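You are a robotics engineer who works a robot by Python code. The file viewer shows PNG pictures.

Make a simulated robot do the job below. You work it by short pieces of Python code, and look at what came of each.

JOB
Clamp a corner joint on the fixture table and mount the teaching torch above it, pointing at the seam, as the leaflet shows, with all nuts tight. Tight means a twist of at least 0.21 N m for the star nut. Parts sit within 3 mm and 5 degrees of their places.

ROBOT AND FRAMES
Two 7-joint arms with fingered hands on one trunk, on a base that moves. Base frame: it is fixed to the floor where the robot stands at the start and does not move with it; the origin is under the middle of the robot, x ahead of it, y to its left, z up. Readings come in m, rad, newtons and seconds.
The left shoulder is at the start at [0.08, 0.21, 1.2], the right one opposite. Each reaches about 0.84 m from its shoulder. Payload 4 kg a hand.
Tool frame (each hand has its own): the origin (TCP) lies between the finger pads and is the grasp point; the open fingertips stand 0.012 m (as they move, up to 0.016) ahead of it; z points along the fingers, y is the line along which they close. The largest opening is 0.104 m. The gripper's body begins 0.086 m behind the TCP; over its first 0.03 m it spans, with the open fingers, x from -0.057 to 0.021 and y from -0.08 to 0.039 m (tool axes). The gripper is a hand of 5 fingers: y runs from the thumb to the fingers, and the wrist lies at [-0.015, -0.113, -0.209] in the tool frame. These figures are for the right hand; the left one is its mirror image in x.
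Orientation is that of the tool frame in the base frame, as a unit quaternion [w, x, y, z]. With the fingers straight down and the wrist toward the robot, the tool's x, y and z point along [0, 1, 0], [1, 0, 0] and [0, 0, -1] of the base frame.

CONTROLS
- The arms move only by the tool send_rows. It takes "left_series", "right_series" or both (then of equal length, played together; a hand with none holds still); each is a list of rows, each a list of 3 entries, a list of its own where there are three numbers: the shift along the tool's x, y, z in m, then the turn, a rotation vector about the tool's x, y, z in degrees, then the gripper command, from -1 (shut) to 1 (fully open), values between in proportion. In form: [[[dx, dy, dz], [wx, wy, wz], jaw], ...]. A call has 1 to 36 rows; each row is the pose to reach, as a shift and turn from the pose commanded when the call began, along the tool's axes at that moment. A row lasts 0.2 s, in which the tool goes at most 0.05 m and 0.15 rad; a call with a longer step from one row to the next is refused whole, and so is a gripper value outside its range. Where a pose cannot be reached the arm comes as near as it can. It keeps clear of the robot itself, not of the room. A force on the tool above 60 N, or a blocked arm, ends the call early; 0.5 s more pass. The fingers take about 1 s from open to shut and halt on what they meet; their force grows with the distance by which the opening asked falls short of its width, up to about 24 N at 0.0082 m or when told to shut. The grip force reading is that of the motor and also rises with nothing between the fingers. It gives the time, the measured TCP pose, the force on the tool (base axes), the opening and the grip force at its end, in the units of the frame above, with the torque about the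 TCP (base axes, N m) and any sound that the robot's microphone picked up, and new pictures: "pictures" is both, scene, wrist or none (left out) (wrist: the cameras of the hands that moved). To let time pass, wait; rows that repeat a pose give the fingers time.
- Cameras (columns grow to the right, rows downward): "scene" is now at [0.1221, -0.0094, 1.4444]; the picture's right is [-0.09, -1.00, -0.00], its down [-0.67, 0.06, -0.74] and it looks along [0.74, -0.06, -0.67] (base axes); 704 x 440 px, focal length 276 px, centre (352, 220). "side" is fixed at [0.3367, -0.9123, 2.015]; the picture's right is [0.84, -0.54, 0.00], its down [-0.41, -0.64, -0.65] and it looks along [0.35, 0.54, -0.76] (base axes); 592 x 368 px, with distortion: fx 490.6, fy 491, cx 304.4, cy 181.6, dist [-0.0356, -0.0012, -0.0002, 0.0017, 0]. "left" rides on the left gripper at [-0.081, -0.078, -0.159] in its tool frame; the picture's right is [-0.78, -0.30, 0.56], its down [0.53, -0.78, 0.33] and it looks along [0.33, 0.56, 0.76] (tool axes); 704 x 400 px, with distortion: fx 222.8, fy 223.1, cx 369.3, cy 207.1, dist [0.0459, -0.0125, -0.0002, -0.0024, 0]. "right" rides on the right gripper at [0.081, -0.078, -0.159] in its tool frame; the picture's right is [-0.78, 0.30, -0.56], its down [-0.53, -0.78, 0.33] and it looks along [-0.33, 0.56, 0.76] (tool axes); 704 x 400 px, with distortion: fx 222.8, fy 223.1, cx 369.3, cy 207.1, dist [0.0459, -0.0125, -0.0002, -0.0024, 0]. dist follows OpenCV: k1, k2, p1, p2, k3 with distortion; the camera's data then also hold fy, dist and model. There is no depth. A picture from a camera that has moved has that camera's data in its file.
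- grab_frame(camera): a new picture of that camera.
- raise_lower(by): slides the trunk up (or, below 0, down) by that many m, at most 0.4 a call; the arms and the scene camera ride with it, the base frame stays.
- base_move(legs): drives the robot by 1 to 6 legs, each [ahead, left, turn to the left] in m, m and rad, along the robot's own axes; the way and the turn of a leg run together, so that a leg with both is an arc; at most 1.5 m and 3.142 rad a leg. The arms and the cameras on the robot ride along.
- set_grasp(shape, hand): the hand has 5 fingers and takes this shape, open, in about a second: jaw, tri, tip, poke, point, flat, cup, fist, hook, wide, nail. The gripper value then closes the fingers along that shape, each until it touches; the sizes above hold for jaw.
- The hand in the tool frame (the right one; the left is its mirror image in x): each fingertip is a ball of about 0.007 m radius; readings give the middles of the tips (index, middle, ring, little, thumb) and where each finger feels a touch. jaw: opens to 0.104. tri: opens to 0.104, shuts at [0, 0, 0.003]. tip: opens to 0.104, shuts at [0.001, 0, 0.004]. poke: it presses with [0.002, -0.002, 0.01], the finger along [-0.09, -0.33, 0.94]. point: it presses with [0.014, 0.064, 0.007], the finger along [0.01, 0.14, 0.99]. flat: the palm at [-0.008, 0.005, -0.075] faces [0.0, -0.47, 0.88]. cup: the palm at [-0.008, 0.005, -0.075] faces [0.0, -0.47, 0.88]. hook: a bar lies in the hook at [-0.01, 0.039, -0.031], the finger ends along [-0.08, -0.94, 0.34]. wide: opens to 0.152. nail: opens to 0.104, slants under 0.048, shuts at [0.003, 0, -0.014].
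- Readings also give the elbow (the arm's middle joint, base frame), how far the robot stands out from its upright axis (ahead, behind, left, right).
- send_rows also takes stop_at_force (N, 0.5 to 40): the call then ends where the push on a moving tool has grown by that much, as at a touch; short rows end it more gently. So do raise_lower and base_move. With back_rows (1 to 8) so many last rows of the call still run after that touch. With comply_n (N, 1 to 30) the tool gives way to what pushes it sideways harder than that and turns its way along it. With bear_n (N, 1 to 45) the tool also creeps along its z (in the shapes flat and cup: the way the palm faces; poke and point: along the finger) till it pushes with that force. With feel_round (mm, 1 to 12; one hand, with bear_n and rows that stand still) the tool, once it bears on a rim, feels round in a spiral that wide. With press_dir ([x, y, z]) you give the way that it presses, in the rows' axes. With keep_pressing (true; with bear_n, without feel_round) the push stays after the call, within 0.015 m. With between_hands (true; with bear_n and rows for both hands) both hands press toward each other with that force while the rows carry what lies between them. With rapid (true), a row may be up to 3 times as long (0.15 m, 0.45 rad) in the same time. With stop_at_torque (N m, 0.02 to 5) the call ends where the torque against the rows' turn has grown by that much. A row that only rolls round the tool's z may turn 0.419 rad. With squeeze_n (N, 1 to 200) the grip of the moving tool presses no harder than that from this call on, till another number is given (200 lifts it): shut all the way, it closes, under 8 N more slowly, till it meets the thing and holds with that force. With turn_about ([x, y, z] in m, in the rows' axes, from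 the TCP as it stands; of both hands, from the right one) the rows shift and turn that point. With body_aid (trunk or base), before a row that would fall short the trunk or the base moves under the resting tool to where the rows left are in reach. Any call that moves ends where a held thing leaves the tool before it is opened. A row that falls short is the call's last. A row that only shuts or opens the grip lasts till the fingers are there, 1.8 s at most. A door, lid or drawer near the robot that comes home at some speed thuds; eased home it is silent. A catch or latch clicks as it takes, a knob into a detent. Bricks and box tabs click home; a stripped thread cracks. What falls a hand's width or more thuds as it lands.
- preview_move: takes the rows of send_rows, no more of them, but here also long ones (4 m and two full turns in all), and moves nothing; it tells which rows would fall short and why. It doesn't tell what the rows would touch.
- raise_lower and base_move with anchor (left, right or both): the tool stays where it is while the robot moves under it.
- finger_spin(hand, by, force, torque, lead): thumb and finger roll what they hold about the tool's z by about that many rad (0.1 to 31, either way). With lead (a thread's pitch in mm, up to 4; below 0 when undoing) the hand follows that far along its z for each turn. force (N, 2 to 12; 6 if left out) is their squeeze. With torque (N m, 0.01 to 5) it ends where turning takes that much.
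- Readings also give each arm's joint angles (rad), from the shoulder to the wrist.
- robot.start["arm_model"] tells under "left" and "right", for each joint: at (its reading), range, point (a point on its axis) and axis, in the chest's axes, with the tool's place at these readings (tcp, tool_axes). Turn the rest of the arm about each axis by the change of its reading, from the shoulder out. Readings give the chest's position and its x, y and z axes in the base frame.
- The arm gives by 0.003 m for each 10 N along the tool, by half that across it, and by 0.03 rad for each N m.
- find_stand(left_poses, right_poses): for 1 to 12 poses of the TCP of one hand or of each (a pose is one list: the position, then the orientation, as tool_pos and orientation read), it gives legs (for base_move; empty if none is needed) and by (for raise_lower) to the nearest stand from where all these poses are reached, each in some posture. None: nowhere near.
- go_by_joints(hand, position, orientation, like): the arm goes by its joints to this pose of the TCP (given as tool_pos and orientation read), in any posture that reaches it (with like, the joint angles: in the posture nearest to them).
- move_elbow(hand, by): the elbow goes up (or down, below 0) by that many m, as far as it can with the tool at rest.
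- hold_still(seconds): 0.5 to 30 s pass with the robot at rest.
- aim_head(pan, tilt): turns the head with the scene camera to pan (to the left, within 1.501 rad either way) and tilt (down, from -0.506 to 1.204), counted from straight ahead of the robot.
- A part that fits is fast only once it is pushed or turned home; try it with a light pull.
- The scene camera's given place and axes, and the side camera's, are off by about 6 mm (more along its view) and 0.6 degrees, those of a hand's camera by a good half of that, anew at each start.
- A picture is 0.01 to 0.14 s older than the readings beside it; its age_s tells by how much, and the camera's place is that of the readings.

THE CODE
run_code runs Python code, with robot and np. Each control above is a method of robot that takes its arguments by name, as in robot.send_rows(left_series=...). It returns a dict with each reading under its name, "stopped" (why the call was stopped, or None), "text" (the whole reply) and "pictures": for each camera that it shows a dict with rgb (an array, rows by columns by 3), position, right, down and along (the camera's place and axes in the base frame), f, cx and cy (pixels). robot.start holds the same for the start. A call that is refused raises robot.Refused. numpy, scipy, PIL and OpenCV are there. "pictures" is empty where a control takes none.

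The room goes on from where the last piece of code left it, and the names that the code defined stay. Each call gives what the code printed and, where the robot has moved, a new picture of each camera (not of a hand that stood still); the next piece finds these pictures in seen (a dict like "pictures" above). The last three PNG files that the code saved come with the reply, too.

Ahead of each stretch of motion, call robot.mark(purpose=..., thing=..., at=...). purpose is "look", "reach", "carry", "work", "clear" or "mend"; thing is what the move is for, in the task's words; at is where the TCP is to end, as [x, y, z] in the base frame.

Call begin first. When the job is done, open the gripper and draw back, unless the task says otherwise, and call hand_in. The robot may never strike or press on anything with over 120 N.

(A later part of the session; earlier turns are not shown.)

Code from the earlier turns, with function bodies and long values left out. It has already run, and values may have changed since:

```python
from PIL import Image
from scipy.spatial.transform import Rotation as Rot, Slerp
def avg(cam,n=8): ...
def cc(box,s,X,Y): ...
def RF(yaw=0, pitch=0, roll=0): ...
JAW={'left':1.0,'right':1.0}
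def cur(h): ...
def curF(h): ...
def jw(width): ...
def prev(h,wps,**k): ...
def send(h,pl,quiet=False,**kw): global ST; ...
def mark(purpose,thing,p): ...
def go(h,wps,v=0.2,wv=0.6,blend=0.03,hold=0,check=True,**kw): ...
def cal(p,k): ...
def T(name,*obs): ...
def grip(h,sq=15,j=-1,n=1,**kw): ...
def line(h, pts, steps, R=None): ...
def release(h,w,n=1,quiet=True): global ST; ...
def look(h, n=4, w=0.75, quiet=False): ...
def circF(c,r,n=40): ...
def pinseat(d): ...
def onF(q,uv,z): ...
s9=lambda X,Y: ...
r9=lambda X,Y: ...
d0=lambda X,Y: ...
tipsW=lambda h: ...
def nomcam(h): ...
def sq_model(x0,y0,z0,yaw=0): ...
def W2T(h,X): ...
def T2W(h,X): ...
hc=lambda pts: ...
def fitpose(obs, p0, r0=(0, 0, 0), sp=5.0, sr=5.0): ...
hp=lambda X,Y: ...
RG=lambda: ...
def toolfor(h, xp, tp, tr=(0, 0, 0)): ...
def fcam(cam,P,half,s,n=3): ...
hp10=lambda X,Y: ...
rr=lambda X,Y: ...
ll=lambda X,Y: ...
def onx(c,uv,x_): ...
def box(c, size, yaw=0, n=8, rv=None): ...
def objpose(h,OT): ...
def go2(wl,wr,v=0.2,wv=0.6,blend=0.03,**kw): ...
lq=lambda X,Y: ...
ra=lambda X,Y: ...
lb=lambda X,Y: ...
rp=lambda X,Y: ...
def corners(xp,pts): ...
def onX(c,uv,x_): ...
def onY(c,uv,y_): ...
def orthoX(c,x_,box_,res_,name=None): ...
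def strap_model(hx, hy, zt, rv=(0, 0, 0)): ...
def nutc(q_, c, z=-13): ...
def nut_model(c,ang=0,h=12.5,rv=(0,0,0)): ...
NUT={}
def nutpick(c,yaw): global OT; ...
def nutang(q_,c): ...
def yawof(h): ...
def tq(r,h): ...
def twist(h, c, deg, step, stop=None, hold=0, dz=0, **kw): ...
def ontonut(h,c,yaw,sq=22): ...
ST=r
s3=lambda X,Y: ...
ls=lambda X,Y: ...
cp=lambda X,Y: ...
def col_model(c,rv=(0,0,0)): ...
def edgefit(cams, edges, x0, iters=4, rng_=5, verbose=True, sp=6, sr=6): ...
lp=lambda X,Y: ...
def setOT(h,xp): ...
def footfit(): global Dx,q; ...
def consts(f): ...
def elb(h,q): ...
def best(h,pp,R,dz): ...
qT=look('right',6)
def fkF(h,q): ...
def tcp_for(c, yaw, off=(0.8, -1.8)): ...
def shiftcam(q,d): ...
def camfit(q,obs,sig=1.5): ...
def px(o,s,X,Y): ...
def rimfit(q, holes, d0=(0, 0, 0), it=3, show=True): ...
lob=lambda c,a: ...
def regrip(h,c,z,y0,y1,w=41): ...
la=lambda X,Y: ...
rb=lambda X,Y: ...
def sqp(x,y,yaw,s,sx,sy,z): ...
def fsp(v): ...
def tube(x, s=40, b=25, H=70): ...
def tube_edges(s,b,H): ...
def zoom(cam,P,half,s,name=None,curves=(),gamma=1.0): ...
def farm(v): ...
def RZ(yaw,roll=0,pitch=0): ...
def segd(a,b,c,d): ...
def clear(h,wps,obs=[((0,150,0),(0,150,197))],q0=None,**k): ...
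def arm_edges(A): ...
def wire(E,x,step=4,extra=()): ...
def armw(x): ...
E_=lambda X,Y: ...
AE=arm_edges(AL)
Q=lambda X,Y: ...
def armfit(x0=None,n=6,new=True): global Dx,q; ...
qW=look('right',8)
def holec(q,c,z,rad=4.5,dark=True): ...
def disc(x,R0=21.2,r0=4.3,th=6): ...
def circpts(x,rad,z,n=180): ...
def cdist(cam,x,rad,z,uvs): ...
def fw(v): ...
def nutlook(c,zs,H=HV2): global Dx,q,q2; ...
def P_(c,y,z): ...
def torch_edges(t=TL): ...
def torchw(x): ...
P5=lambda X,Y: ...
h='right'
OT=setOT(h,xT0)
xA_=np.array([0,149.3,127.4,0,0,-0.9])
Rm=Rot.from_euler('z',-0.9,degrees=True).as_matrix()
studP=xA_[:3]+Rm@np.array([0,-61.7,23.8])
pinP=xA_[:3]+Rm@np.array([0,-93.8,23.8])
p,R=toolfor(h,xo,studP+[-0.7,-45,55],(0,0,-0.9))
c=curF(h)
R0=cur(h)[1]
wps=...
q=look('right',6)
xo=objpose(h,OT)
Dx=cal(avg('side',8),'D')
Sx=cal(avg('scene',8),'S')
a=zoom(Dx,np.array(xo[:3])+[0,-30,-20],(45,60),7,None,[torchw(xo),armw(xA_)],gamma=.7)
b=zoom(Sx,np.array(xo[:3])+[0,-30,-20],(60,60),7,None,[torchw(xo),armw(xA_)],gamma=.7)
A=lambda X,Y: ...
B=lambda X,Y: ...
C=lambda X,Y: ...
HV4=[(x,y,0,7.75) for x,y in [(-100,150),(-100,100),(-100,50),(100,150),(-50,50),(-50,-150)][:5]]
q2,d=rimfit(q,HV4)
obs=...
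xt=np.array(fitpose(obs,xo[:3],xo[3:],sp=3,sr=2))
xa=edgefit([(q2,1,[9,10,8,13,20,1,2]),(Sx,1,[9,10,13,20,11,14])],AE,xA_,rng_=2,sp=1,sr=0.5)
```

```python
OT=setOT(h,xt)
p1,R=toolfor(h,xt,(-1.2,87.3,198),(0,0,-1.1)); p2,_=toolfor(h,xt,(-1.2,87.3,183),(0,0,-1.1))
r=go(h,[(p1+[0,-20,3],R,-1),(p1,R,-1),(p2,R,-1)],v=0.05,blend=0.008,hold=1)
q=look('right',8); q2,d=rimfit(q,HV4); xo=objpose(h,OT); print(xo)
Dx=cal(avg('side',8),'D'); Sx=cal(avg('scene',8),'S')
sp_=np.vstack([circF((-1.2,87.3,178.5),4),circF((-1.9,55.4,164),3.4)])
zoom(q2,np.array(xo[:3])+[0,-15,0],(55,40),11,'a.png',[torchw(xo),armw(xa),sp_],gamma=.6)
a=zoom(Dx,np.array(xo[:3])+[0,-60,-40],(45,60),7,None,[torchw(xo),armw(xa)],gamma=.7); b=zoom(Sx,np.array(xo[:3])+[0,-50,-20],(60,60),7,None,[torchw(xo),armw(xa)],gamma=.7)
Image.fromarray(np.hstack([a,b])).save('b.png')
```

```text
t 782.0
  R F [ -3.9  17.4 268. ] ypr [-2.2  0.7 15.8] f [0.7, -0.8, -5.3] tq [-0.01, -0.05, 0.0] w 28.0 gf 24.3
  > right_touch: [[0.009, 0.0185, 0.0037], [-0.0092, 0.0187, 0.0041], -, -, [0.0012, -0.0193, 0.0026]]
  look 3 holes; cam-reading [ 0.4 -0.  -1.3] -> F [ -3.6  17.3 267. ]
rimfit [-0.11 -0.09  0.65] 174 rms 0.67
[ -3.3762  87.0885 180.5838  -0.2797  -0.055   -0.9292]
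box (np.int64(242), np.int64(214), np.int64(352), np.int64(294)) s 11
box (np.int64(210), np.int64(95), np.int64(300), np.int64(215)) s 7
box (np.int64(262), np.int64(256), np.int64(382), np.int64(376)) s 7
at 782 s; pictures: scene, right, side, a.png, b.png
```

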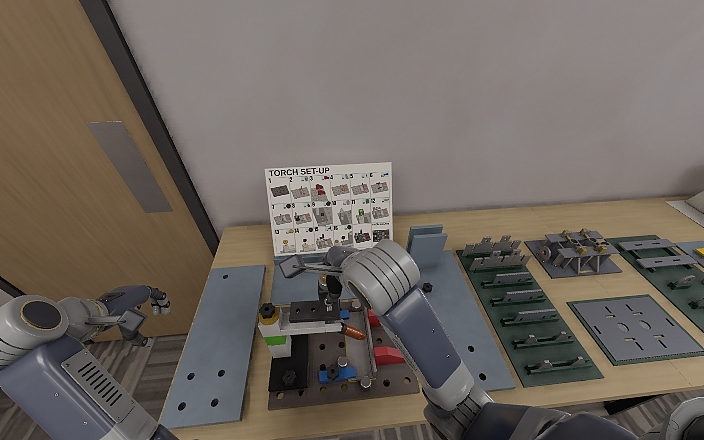

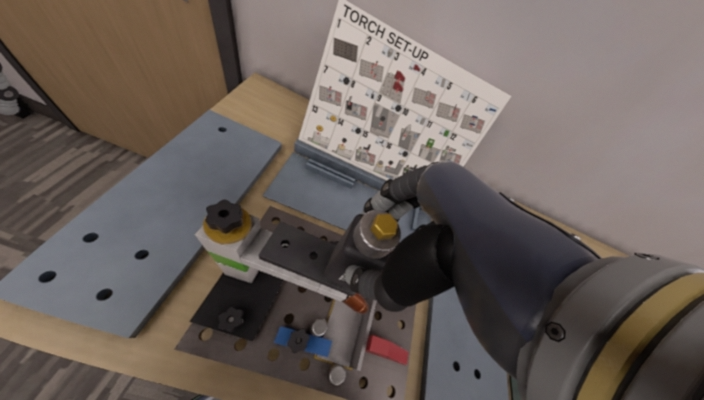

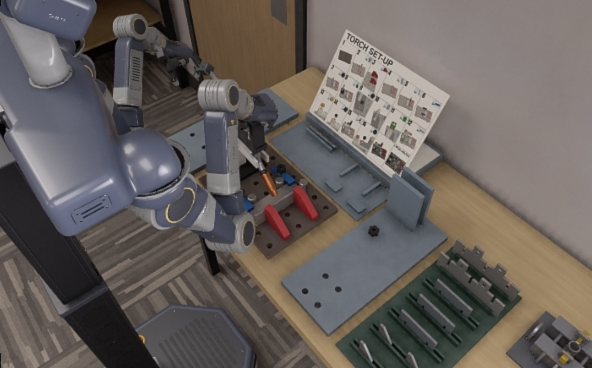

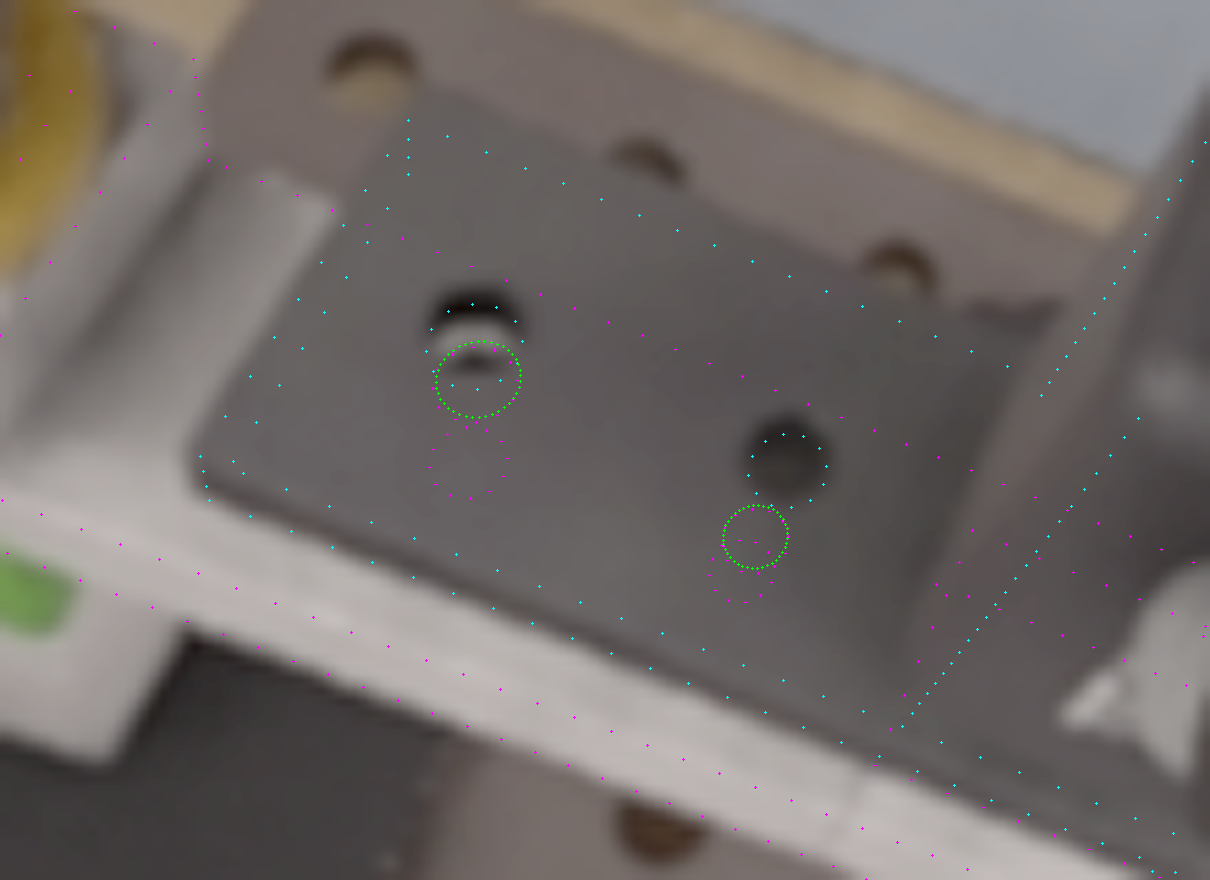

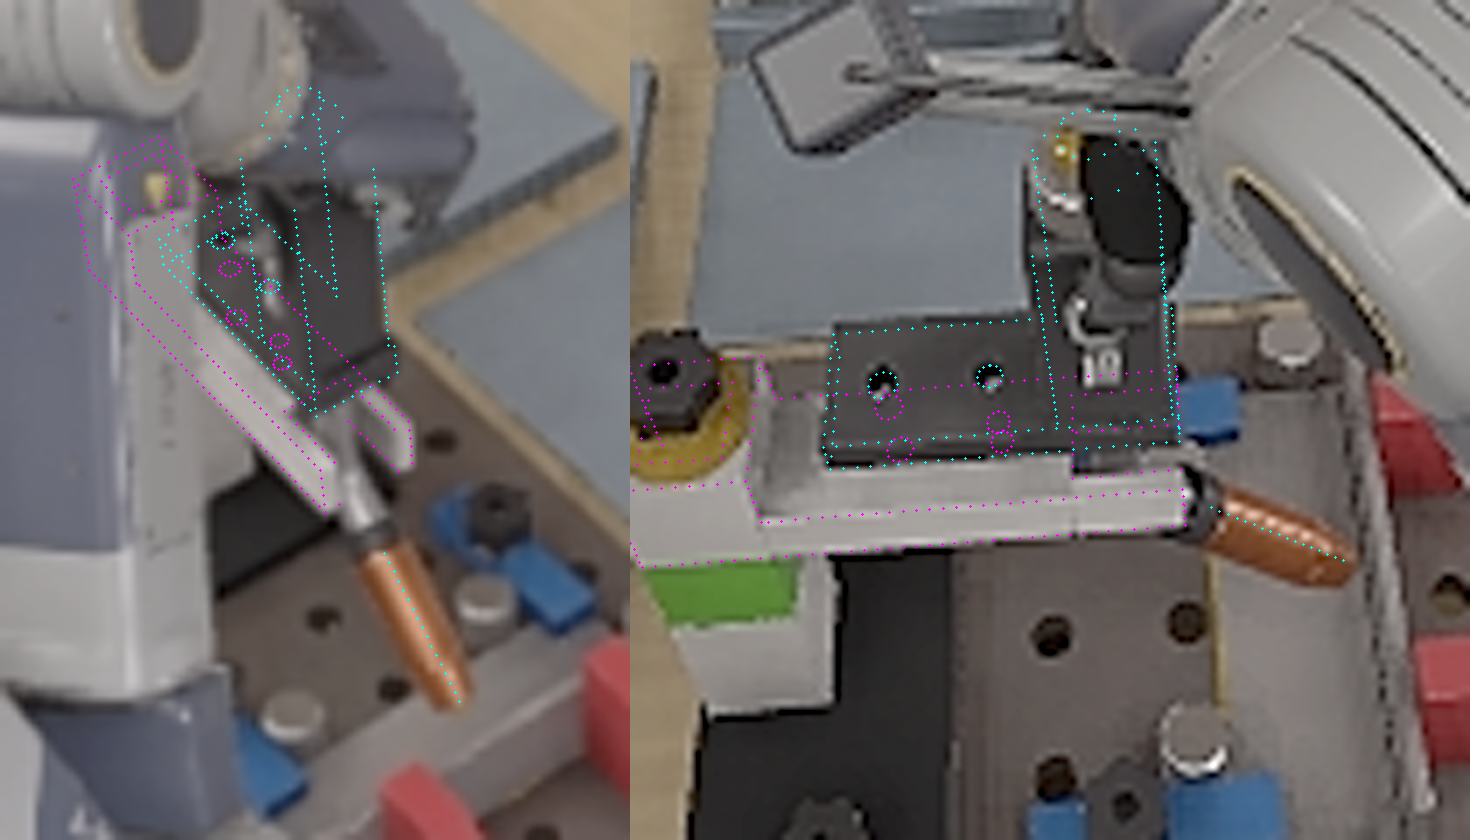

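```python
A=lambda X,Y:cc((242,214),11,X,Y); B=lambda X,Y:cc((262,256),7,X-630,Y); C=lambda X,Y:cc((210,95),7,X,Y)
obs=[(q2,(0,0,13.6),A(474,333),0.3),(q2,(0,-32,13.6),A(787,458),0.3),
     (Sx,(0,0,13.6),B(882,385),0.5),(Sx,(0,-32,13.6),B(990,377),0.5),(Sx,(0,-143,-130),B(1347,570),1.2),(Dx,(0,-143,-130),C(458,702),0.8),(Dx,(0,0,13.6),C(222,240),0.6),(Dx,(18.5,-88,0),C(397,377),0.8)]
xt=np.array(fitpose(obs,xo[:3],xo[3:],sp=3,sr=1))
print(corners(xt,[(0,0,0),(0,-32,0)]))
print(onF(q2,[A(475,352)],178.5))
```

```text
pose [ -2.15  87.71 179.8   -0.3    0.58  -1.17] res [ 0.3  0.3 -0.4  0.4 -0.2 -0.7 -0.6 -0.7 -0.6 -0.8 -0.1  0.1  0.8  0.1  0.2 -0.9]
[[ -2.1529  87.7115 179.8014]
 [ -2.8028  55.7186 179.974 ]]
[[  1.239   88.9038 178.5   ]]
at 782 s; pictures: none, as the robot has not moved
```

```python
OT=setOT(h,xt); c=curF(h)
r=send(h,line(h,[c+[0.4,-0.2,-6],c+[0.6,-0.2,-13]],[1.2,1.8]),stop_at_force=2.5)
def torchlook():
    global q,q2,Dx,Sx,xo
    q=look('right',8); q2,d=rimfit(q,HV4); xo=objpose(h,OT); print(xo)
    Dx=cal(avg('side',8),'D'); Sx=cal(avg('scene',8),'S')
    zoom(q2,np.array(xo[:3])+[0,-15,0],(55,40),11,'a.png',[torchw(xo),armw(xa),sp_],gamma=.6)
    a=zoom(Dx,np.array(xo[:3])+[0,-60,-40],(45,60),7,None,[torchw(xo),armw(xa)],gamma=.7); b=zoom(Sx,np.array(xo[:3])+[0,-50,-20],(60,60),7,None,[torchw(xo),armw(xa)],gamma=.7)
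    Image.fromarray(np.hstack([a,b])).save('b.png')
torchlook()
```

```text
t 784.3
  R F [ -2.8  16.9 255.7] ypr [-2.7  0.6 15.8] f [0.4, 0.4, -4.8] tq [0.04, 0.0, 0.0] w 28.1 gf 23.9
  > right_touch: [[0.009, 0.0191, 0.0037], [-0.0085, 0.0196, 0.0045], -, -, [0.0004, -0.019, 0.0034]]
  look 3 holes; cam-reading [ 0.4 -1.3 -0.9] -> F [ -2.7  15.9 255. ]
rimfit [-0.19 -0.01  0.89] 178 rms 0.61
[ -0.7403  86.3811 167.856   -0.2243   0.6908  -1.7005]
box (np.int64(242), np.int64(212), np.int64(352), np.int64(292)) s 11
box (np.int64(212), np.int64(98), np.int64(302), np.int64(218)) s 7
box (np.int64(263), np.int64(258), np.int64(383), np.int64(378)) s 7
at 784 s; pictures: scene, right, side, a.png, b.png
```

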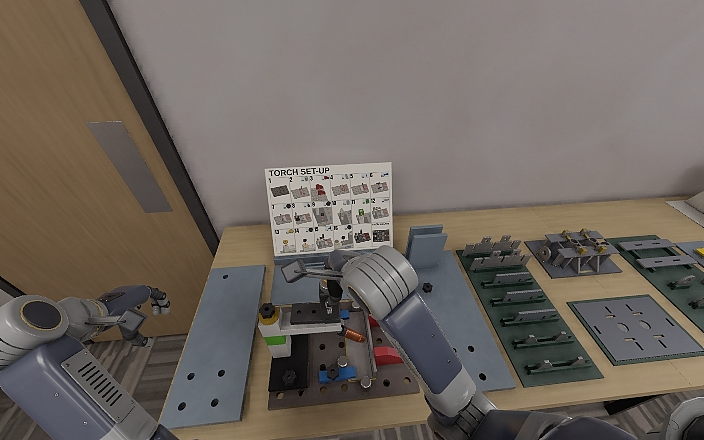

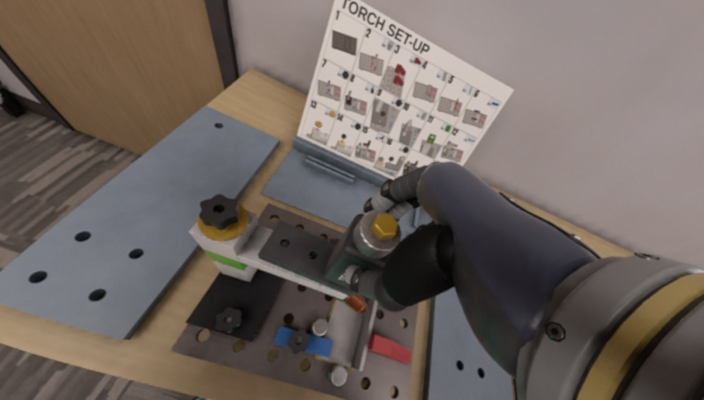

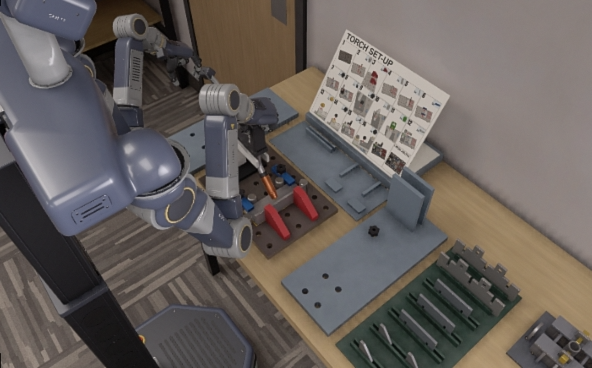

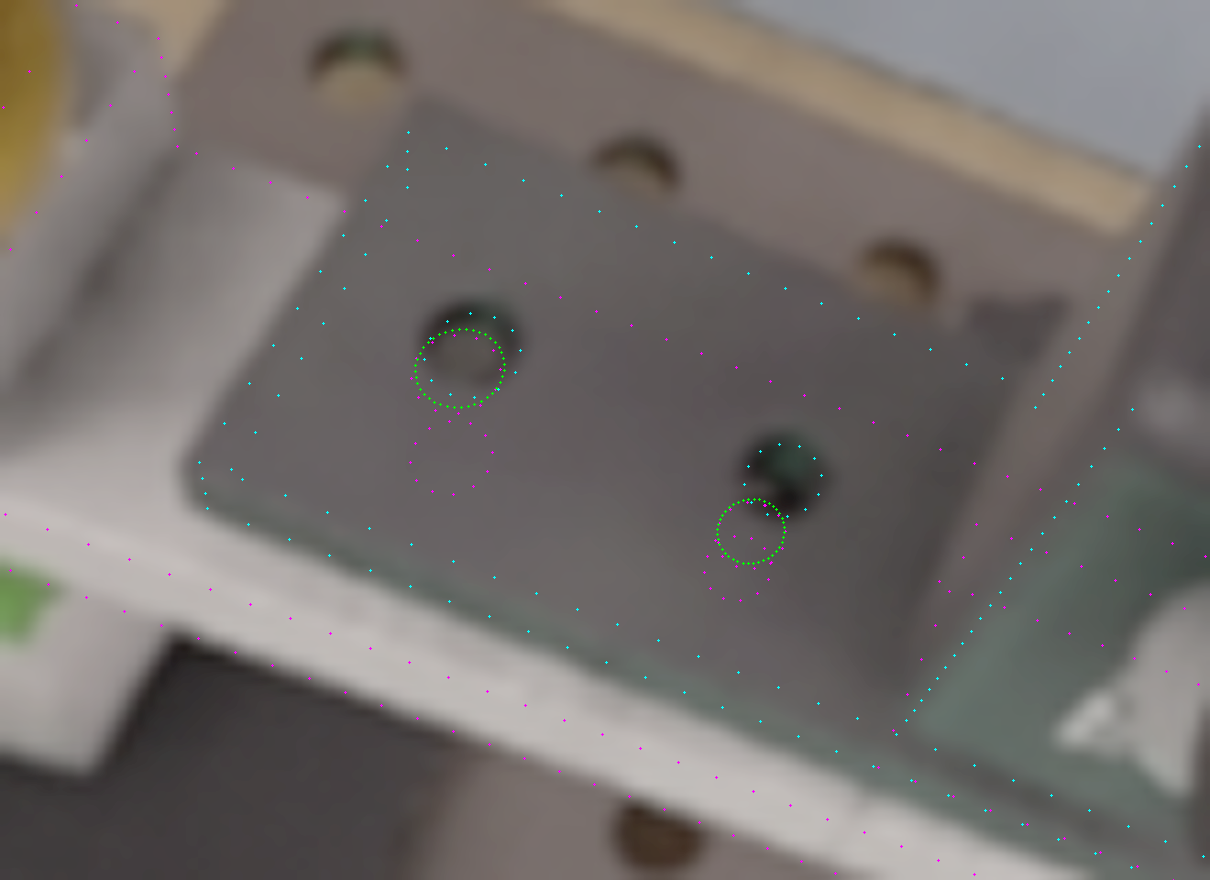

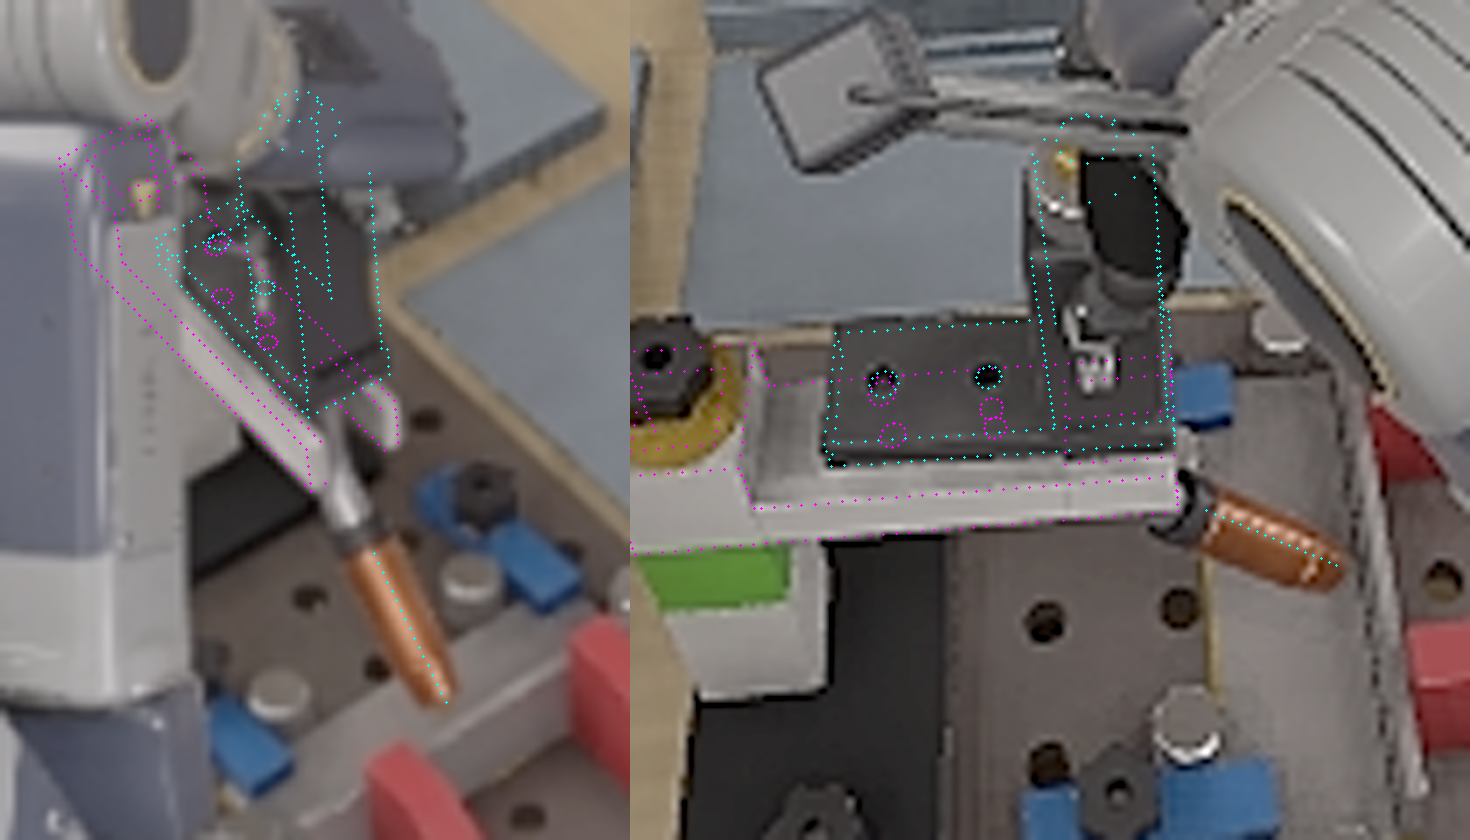

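```python
x3=xo.copy(); 
p,R=toolfor(h,x3,np.array(x3[:3])+[-0.2,0.2,-2],(0,0.4,-1.1))
r=send(h,line(h,[p,p+[0,0,-5],p+[0,0,-17.5]],[1,1.2,1.6],R=R),stop_at_force=5)
torchlook()
```

```text
t 787.8
  R F [ -2.7  16.9 236.4] ypr [-2.1  0.7 16.3] f [-0.7, 0.6, -0.8] tq [-0.03, -0.01, 0.0] w 28.0 gf 24.0
  > right_touch: [[0.0089, 0.0181, 0.0041], [-0.0094, 0.018, 0.004], -, -, [-0.0001, -0.0195, 0.0027]]
  look 3 holes; cam-reading [ 0.8 -0.7 -1.5] -> F [ -2.2  16.3 235.3]
rimfit [-0.15  0.12 -1.13] 180 rms 0.73
[ -0.9101  87.565  148.8011   0.2945   0.6617  -1.1522]
box (np.int64(242), np.int64(212), np.int64(352), np.int64(292)) s 11
box (np.int64(212), np.int64(102), np.int64(302), np.int64(222)) s 7
box (np.int64(263), np.int64(262), np.int64(383), np.int64(382)) s 7
at 788 s; pictures: scene, right, side, a.png, b.png
```

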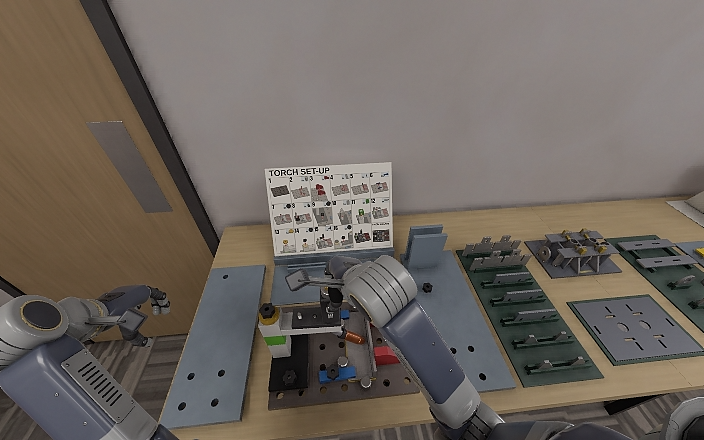

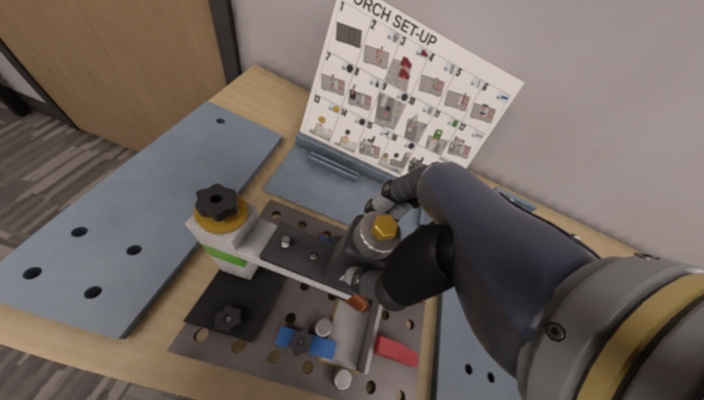

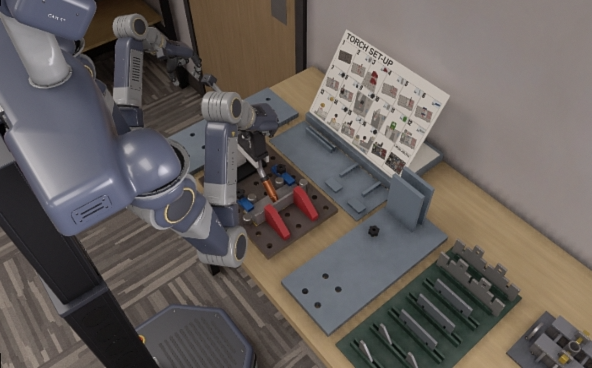

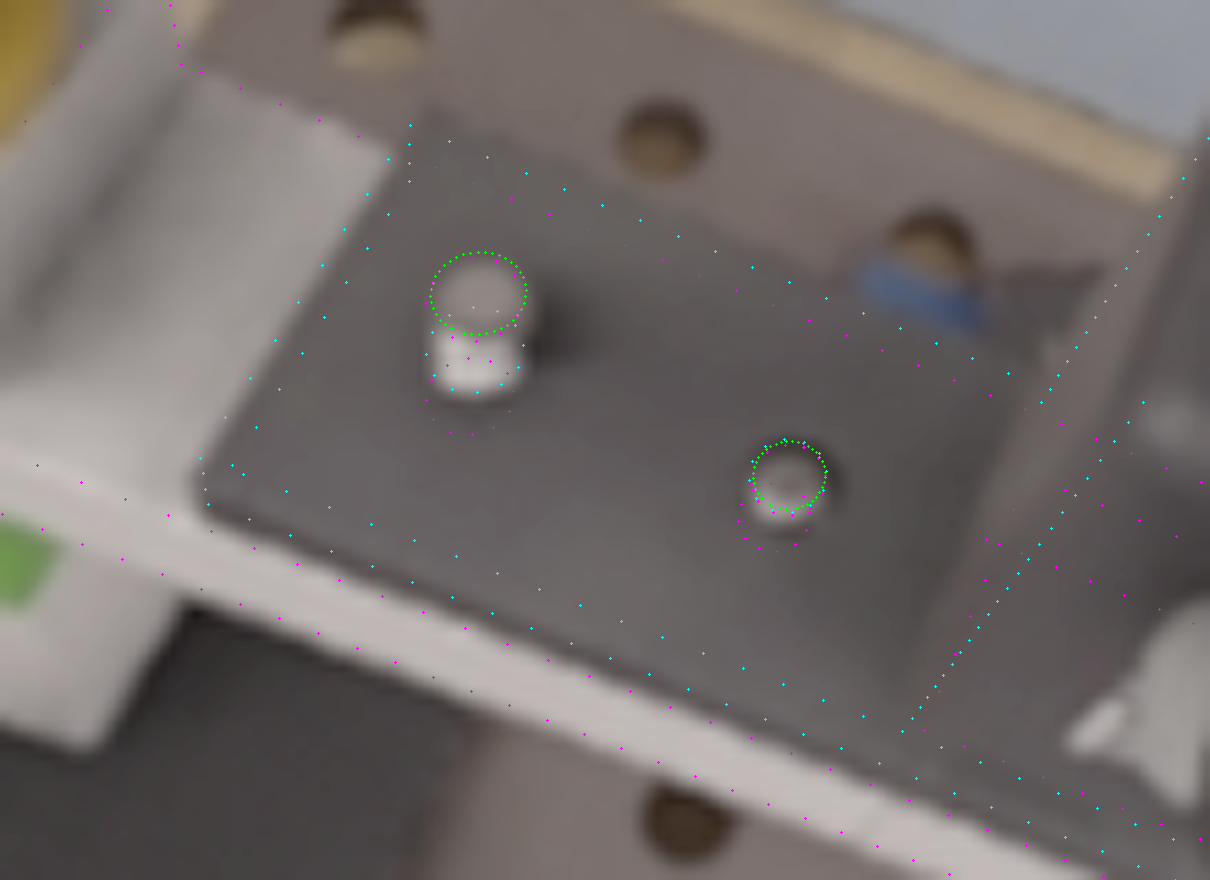

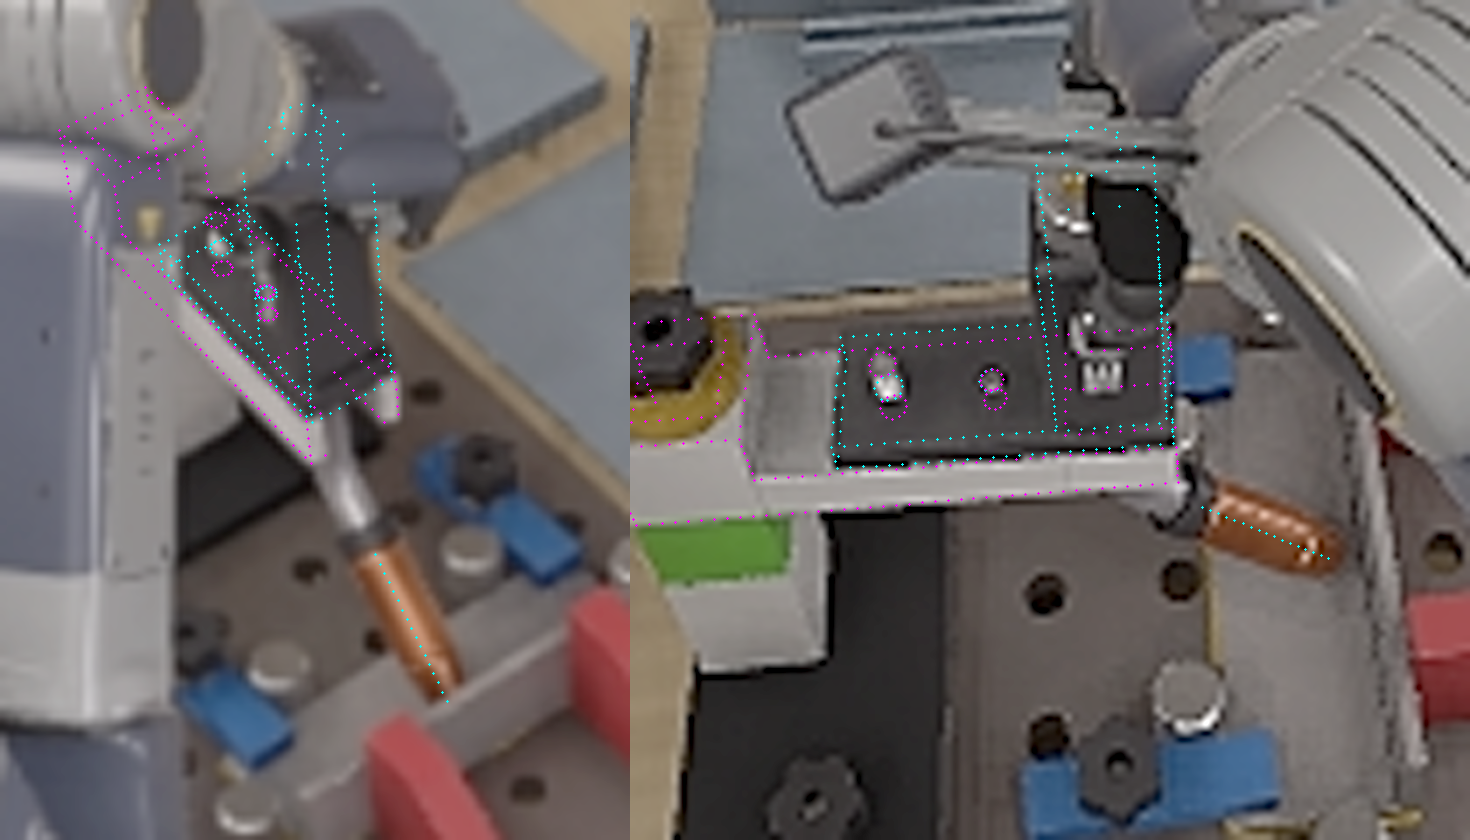

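```python
x3=objpose(h,OT)
p,R=toolfor(h,x3,np.array(x3[:3]),(x3[3],x3[4],0.0))
r=send(h,line(h,[p],[0.5],R=R),stop_at_force=4)
mark('clear','teaching torch',(0,0,315))
release(h,58)
c=curF(h); R0=cur(h)[1]
r=go(h,[(c+[0,-4,40],R0,jw(58)),(c+[8,-22,72],R0,jw(58)),((60,-130,290),RF(0,0,5),jw(58))],v=0.14,blend=0.02)
Dx=cal(avg('side',8),'D'); Sx=cal(avg('scene',8),'S'); q=look('right',6)
xt=np.array([-1.2,87.4,151.4,0,0,-0.5])
zoom(q,(0,50,190),(90,80),6,'a.png',[torchw(xt),armw(xa)],gamma=.6)
a=zoom(Dx,(0,30,130),(45,60),7,None,[torchw(xt),armw(xa)],gamma=.7); b=zoom(Sx,(0,40,150),(60,60),7,None,[torchw(xt),armw(xa)],gamma=.7)
Image.fromarray(np.hstack([a,b])).save('b.png')
for qq in (qW,qT): 
    cn=nutc(qq,NUT['a'],-13.2); print(cn,nutang(qq,(cn[0],cn[1],-13.2)))
```

```text
t 788.6
  R F [ -2.4  18.  236. ] ypr [-1.   0.6 16.2] f [0.1, 0.0, -2.1] tq [-0.02, 0.07, -0.04] w 28.5 gf 24.0
  > right_touch: [[0.0087, 0.0179, 0.005], [-0.0089, 0.0176, 0.0041], -, -, [0.0001, -0.0201, 0.0029]]
t 792.9
  R F [  59.1 -129.7  289.7] ypr [ 0.2 -0.1  4.9] f [-0.1, 0.4, 0.3] tq [0.03, 0.01, 0.0] w 58.7 gf 0.0
  look 4 holes; cam-reading [ 0.4 -0.8 -0.1] -> F [  59.4 -130.4  289.6]
box (np.int64(5), np.int64(158), np.int64(185), np.int64(318)) s 6
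box (np.int64(211), np.int64(96), np.int64(301), np.int64(216)) s 7
box (np.int64(261), np.int64(257), np.int64(381), np.int64(377)) s 7
[ 160.4829 -284.0636] (np.float64(-28.22791579296106), np.float64(4.721521944264398))
[ 160.4168 -284.7473] (np.float64(-23.42885039327047), np.float64(0.3725316548908377))
at 793 s; pictures: scene, right, side, a.png, b.png
```

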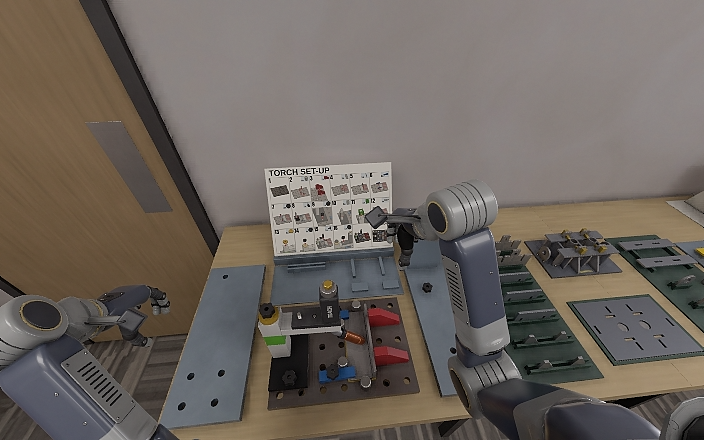

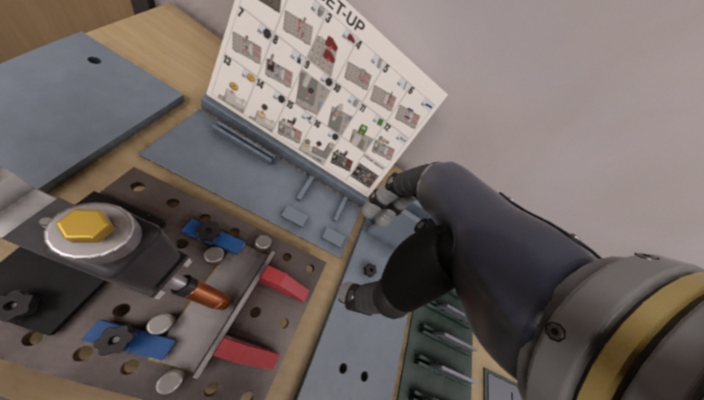

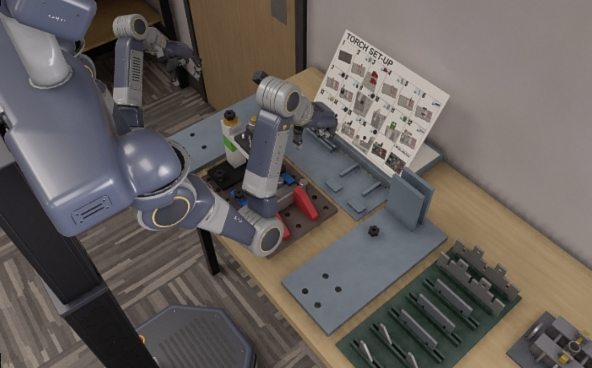

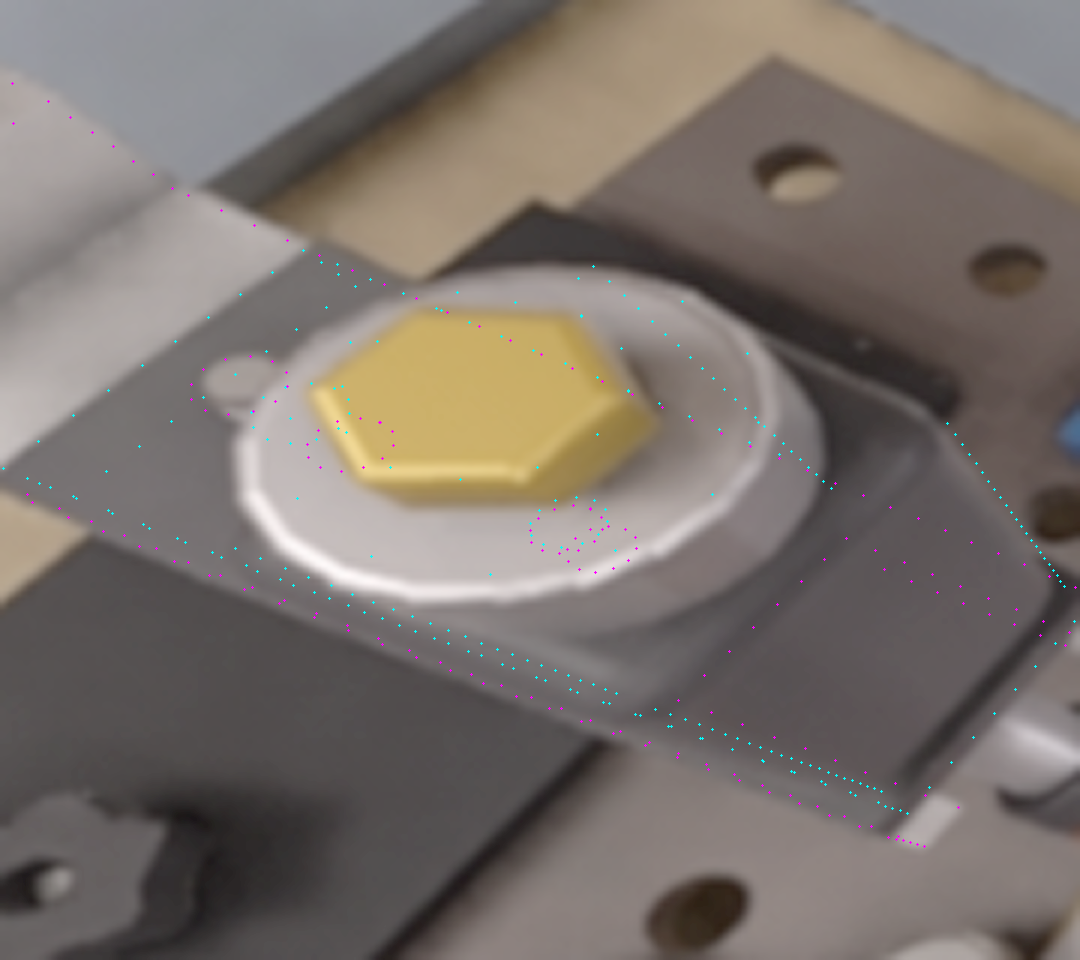

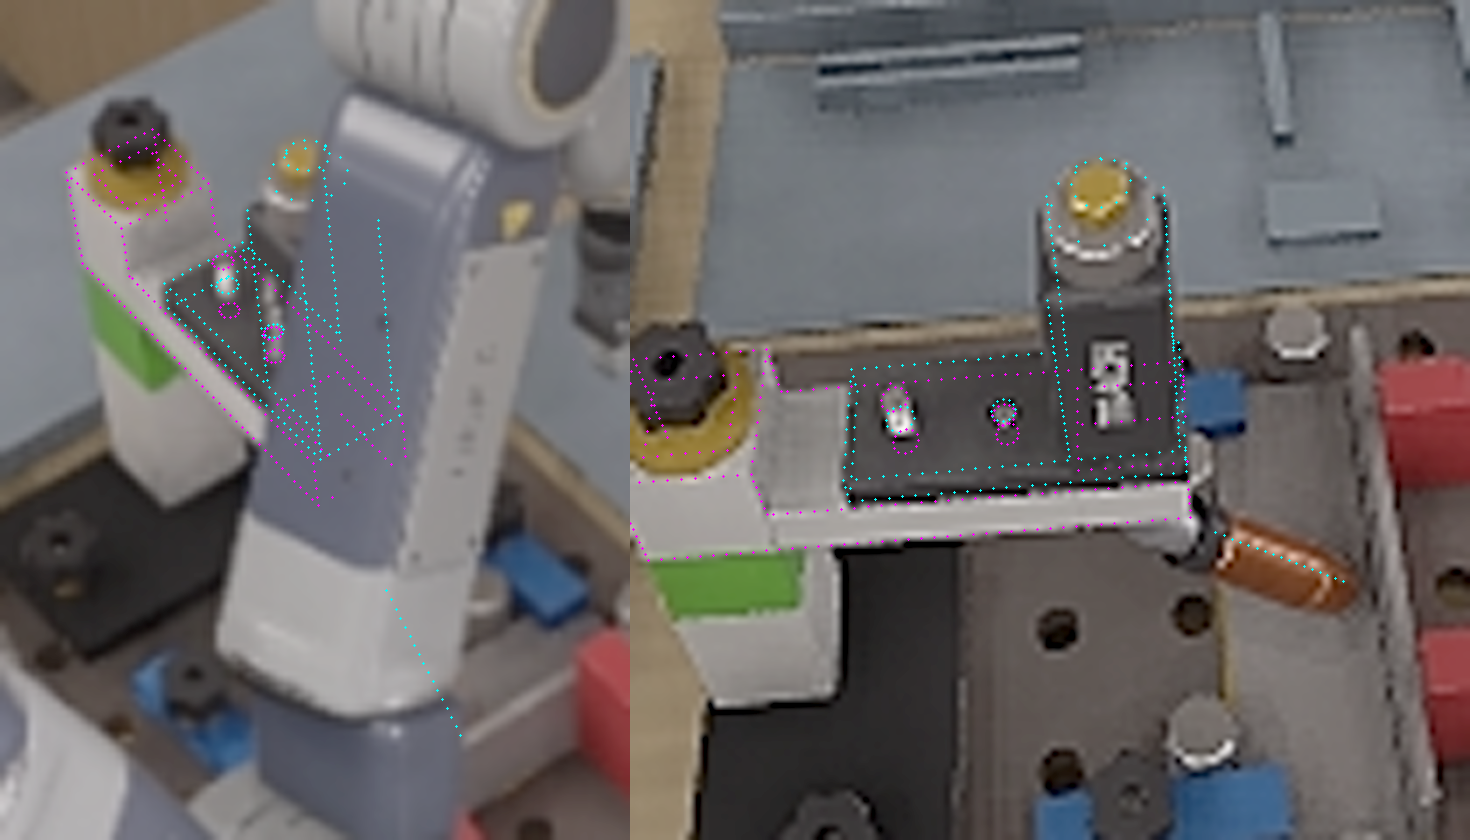

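```python
Rn=RZ(2,-15); pn=np.array([161.7,-283.5,-16.3])
mark('reach','star nut for the torch',pn)
r=robot.set_grasp(shape='tip',hand='right'); JAW['right']=1
r=go(h,[((130,-250,170),RZ(2,-8),jw(60)),(pn+[0,0,70],Rn,jw(42)),(pn+[0,0,24],Rn,jw(42))],v=0.22,blend=0.035,hold=1)
q=look('right',5)
cn=nutc(q,(160.5,-284.4),-13.2); an=nutang(q,(cn[0],cn[1],-13.2)); print(cn,an)
zoom(q,(160,-284,-10),(50,50),8,'a.png',[circF((*cn,-13.2),4),lob((*cn,-13.2),an[0]),np.array(tipsW(h))],gamma=.6)
```

```text
t 796.6
  R F [ 164.  -282.1    8.1] ypr [  2.1   0.3 -14.6] f [0.3, 0.2, 0.3] tq [-0.03, -0.03, 0.01] w 40.9 gf 0.0
  look 0 holes; cam-reading [-0.3  0.3 -1.1] -> F [ 163.9 -282.     7.6]
[ 160.2975 -282.9345] (np.float64(-28.13010424511789), np.float64(1.8463788130458458))
box (np.int64(303), np.int64(202), np.int64(403), np.int64(302)) s 8
at 797 s; pictures: scene, right, side, a.png
```

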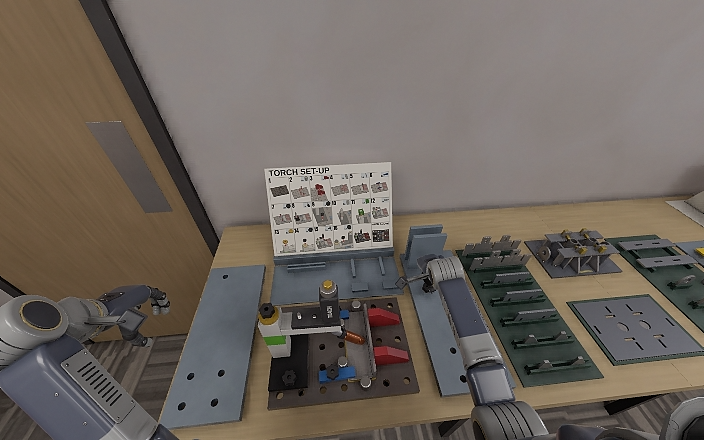

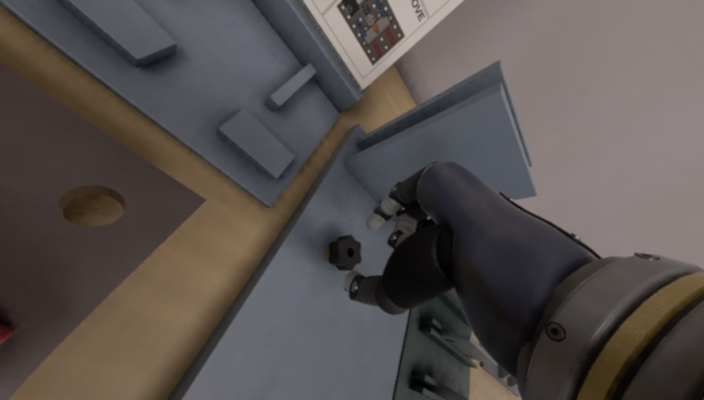

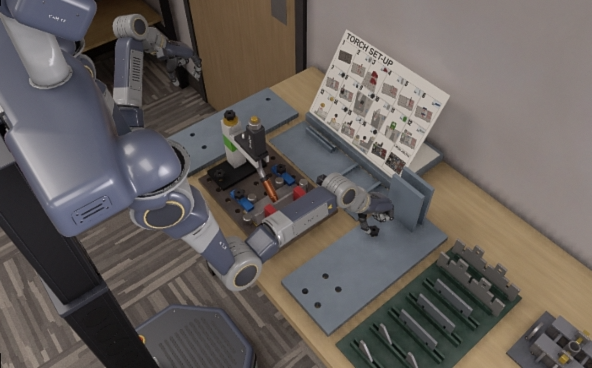

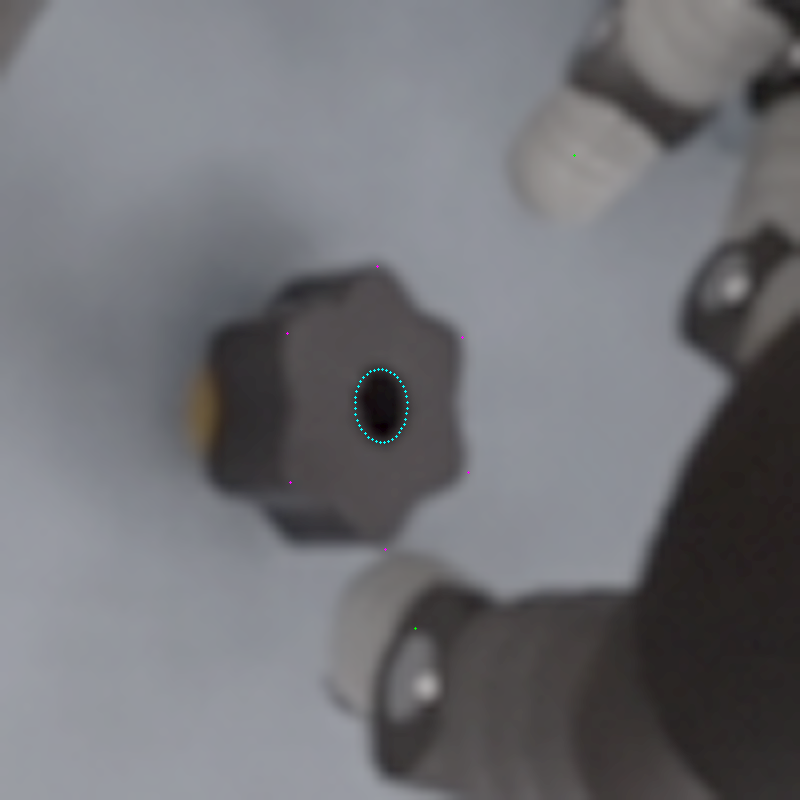

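```python
r=send(h,line(h,[(161.7,-282.8,-6),(161.7,-282.8,-16.3)],[5,2.5],R=Rn),stop_at_force=3)
if not r['stopped']:
    grip(h,12,n=2)
    q=look('right',6)
    cn=nutc(q,(160.4,-283.5),-13.2); print(cn,curF(h))
    xn=np.array([cn[0],cn[1],-13.2,0,0,0]); OT=setOT(h,xn)
    zoom(q,(160,-284,-15),(45,45),8,'a.png',[circF((*cn,-13.2),4),np.array(tipsW(h))],gamma=.6)
    p,R=toolfor(h,xn,(-1.2,87.4,178.5+5+21.5),(0,0,0)); print(p)
    c=curF(h)
    wps=[(c+[0,0,70],R,-1),((165,-200,220),R,-1),((135,-20,262),R,-1),((110,95,255),R,-1),((p[0]+15,p[1]+4,238),R,-1),((p[0],p[1],225),R,-1),(p,R,-1)]
    clear(h,wps,obs=[((0,18,150),(0,18,282))],v=0.18); prev(h,wps,v=0.18,blend=0.025)
```

```text
t 798.6
  R F [ 160.4 -282.5  -15.9] ypr [  1.8  -0.  -15.2] f [1.1, 1.0, 0.7] tq [0.02, 0.03, 0.07] w 40.9 gf 0.1
t 800.3
  R F [ 160.5 -282.5  -15.8] ypr [  2.   -0.  -15.2] f [0.6, -0.2, 0.6] tq [0.0, -0.01, 0.01] w 23.6 gf 12.0
  > right_touch: [[0.0001, 0.0137, 0.004], -, -, -, [-0.001, -0.0163, 0.0033]]
  tips [[1.2, 17.8, 4.8], [-9.4, -2.9, -55.0], [-0.7, -21.0, 3.3]]
  look 0 holes; cam-reading [ 0.8 -0.8  0.5] -> F [ 160.9 -282.9  -15.6]
[ 159.9642 -285.5102] [ 160.8894 -282.8983  -15.5569]
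box (np.int64(322), np.int64(203), np.int64(412), np.int64(293)) s 8
[ -0.2748  90.0119 202.6431]
0 [ 161. -283.   -7.] elb [-254. -245.  198.] wr [  46. -246.  199.] q6 -0.85 d [264] 0.0
2 [ 161. -280.   53.] elb [-248. -247.  200.] wr [  46. -243.  259.] q6 -1.05 d [262] 0.0
4 [ 162. -252.  117.] elb [-228. -245.  208.] wr [  48. -215.  322.] q6 -1.26 d [239] 0.0
6 [ 164. -220.  179.] elb [-197. -241.  223.] wr [  49. -184.  385.] q6 -1.46 d [225] 0.0
8 [ 161. -176.  225.] elb [-169. -228.  241.] wr [  46. -140.  431.] q6 -1.61 d [207] 0.0
10 [ 150. -109.  241.] elb [-154. -201.  252.] wr [ 35. -72. 447.] q6 -1.7 d [168] 0.0
12 [139. -41. 257.] elb [-139. -168.  270.] wr [ 24.  -5. 463.] q6 -1.78 d [142] 0.0
14 [125.  27. 259.] elb [-134. -131.  286.] wr [ 10.  63. 465.] q6 -1.8 d [123] 0.0
16 [104.  88. 254.] elb [-138.  -96.  299.] wr [-10. 124. 460.] q6 -1.8 d [121] 0.0
18 [ 41.  94. 243.] elb [-162.  -97.  274.] wr [-74. 131. 448.] q6 -1.93 d [142] 0.0
20 [  1.  90. 210.] elb [-187. -110.  247.] wr [-113.  127.  416.] q6 -1.96 d [157] 0.0
21 [ -0.  90. 203.] elb [-191. -113.  244.] wr [-115.  127.  408.] q6 -1.94 d [158] 0.0
22 every row is in reach
right fingertips at the last pose, as now bent (base frame): [[0.746, -0.01, 1.103], [0.724, -0.007, 1.163], [0.722, -0.021, 1.174], [0.723, -0.03, 1.182], [0.707, -0.016, 1.105]]
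at 800 s; pictures: scene, right, side, a.png
```

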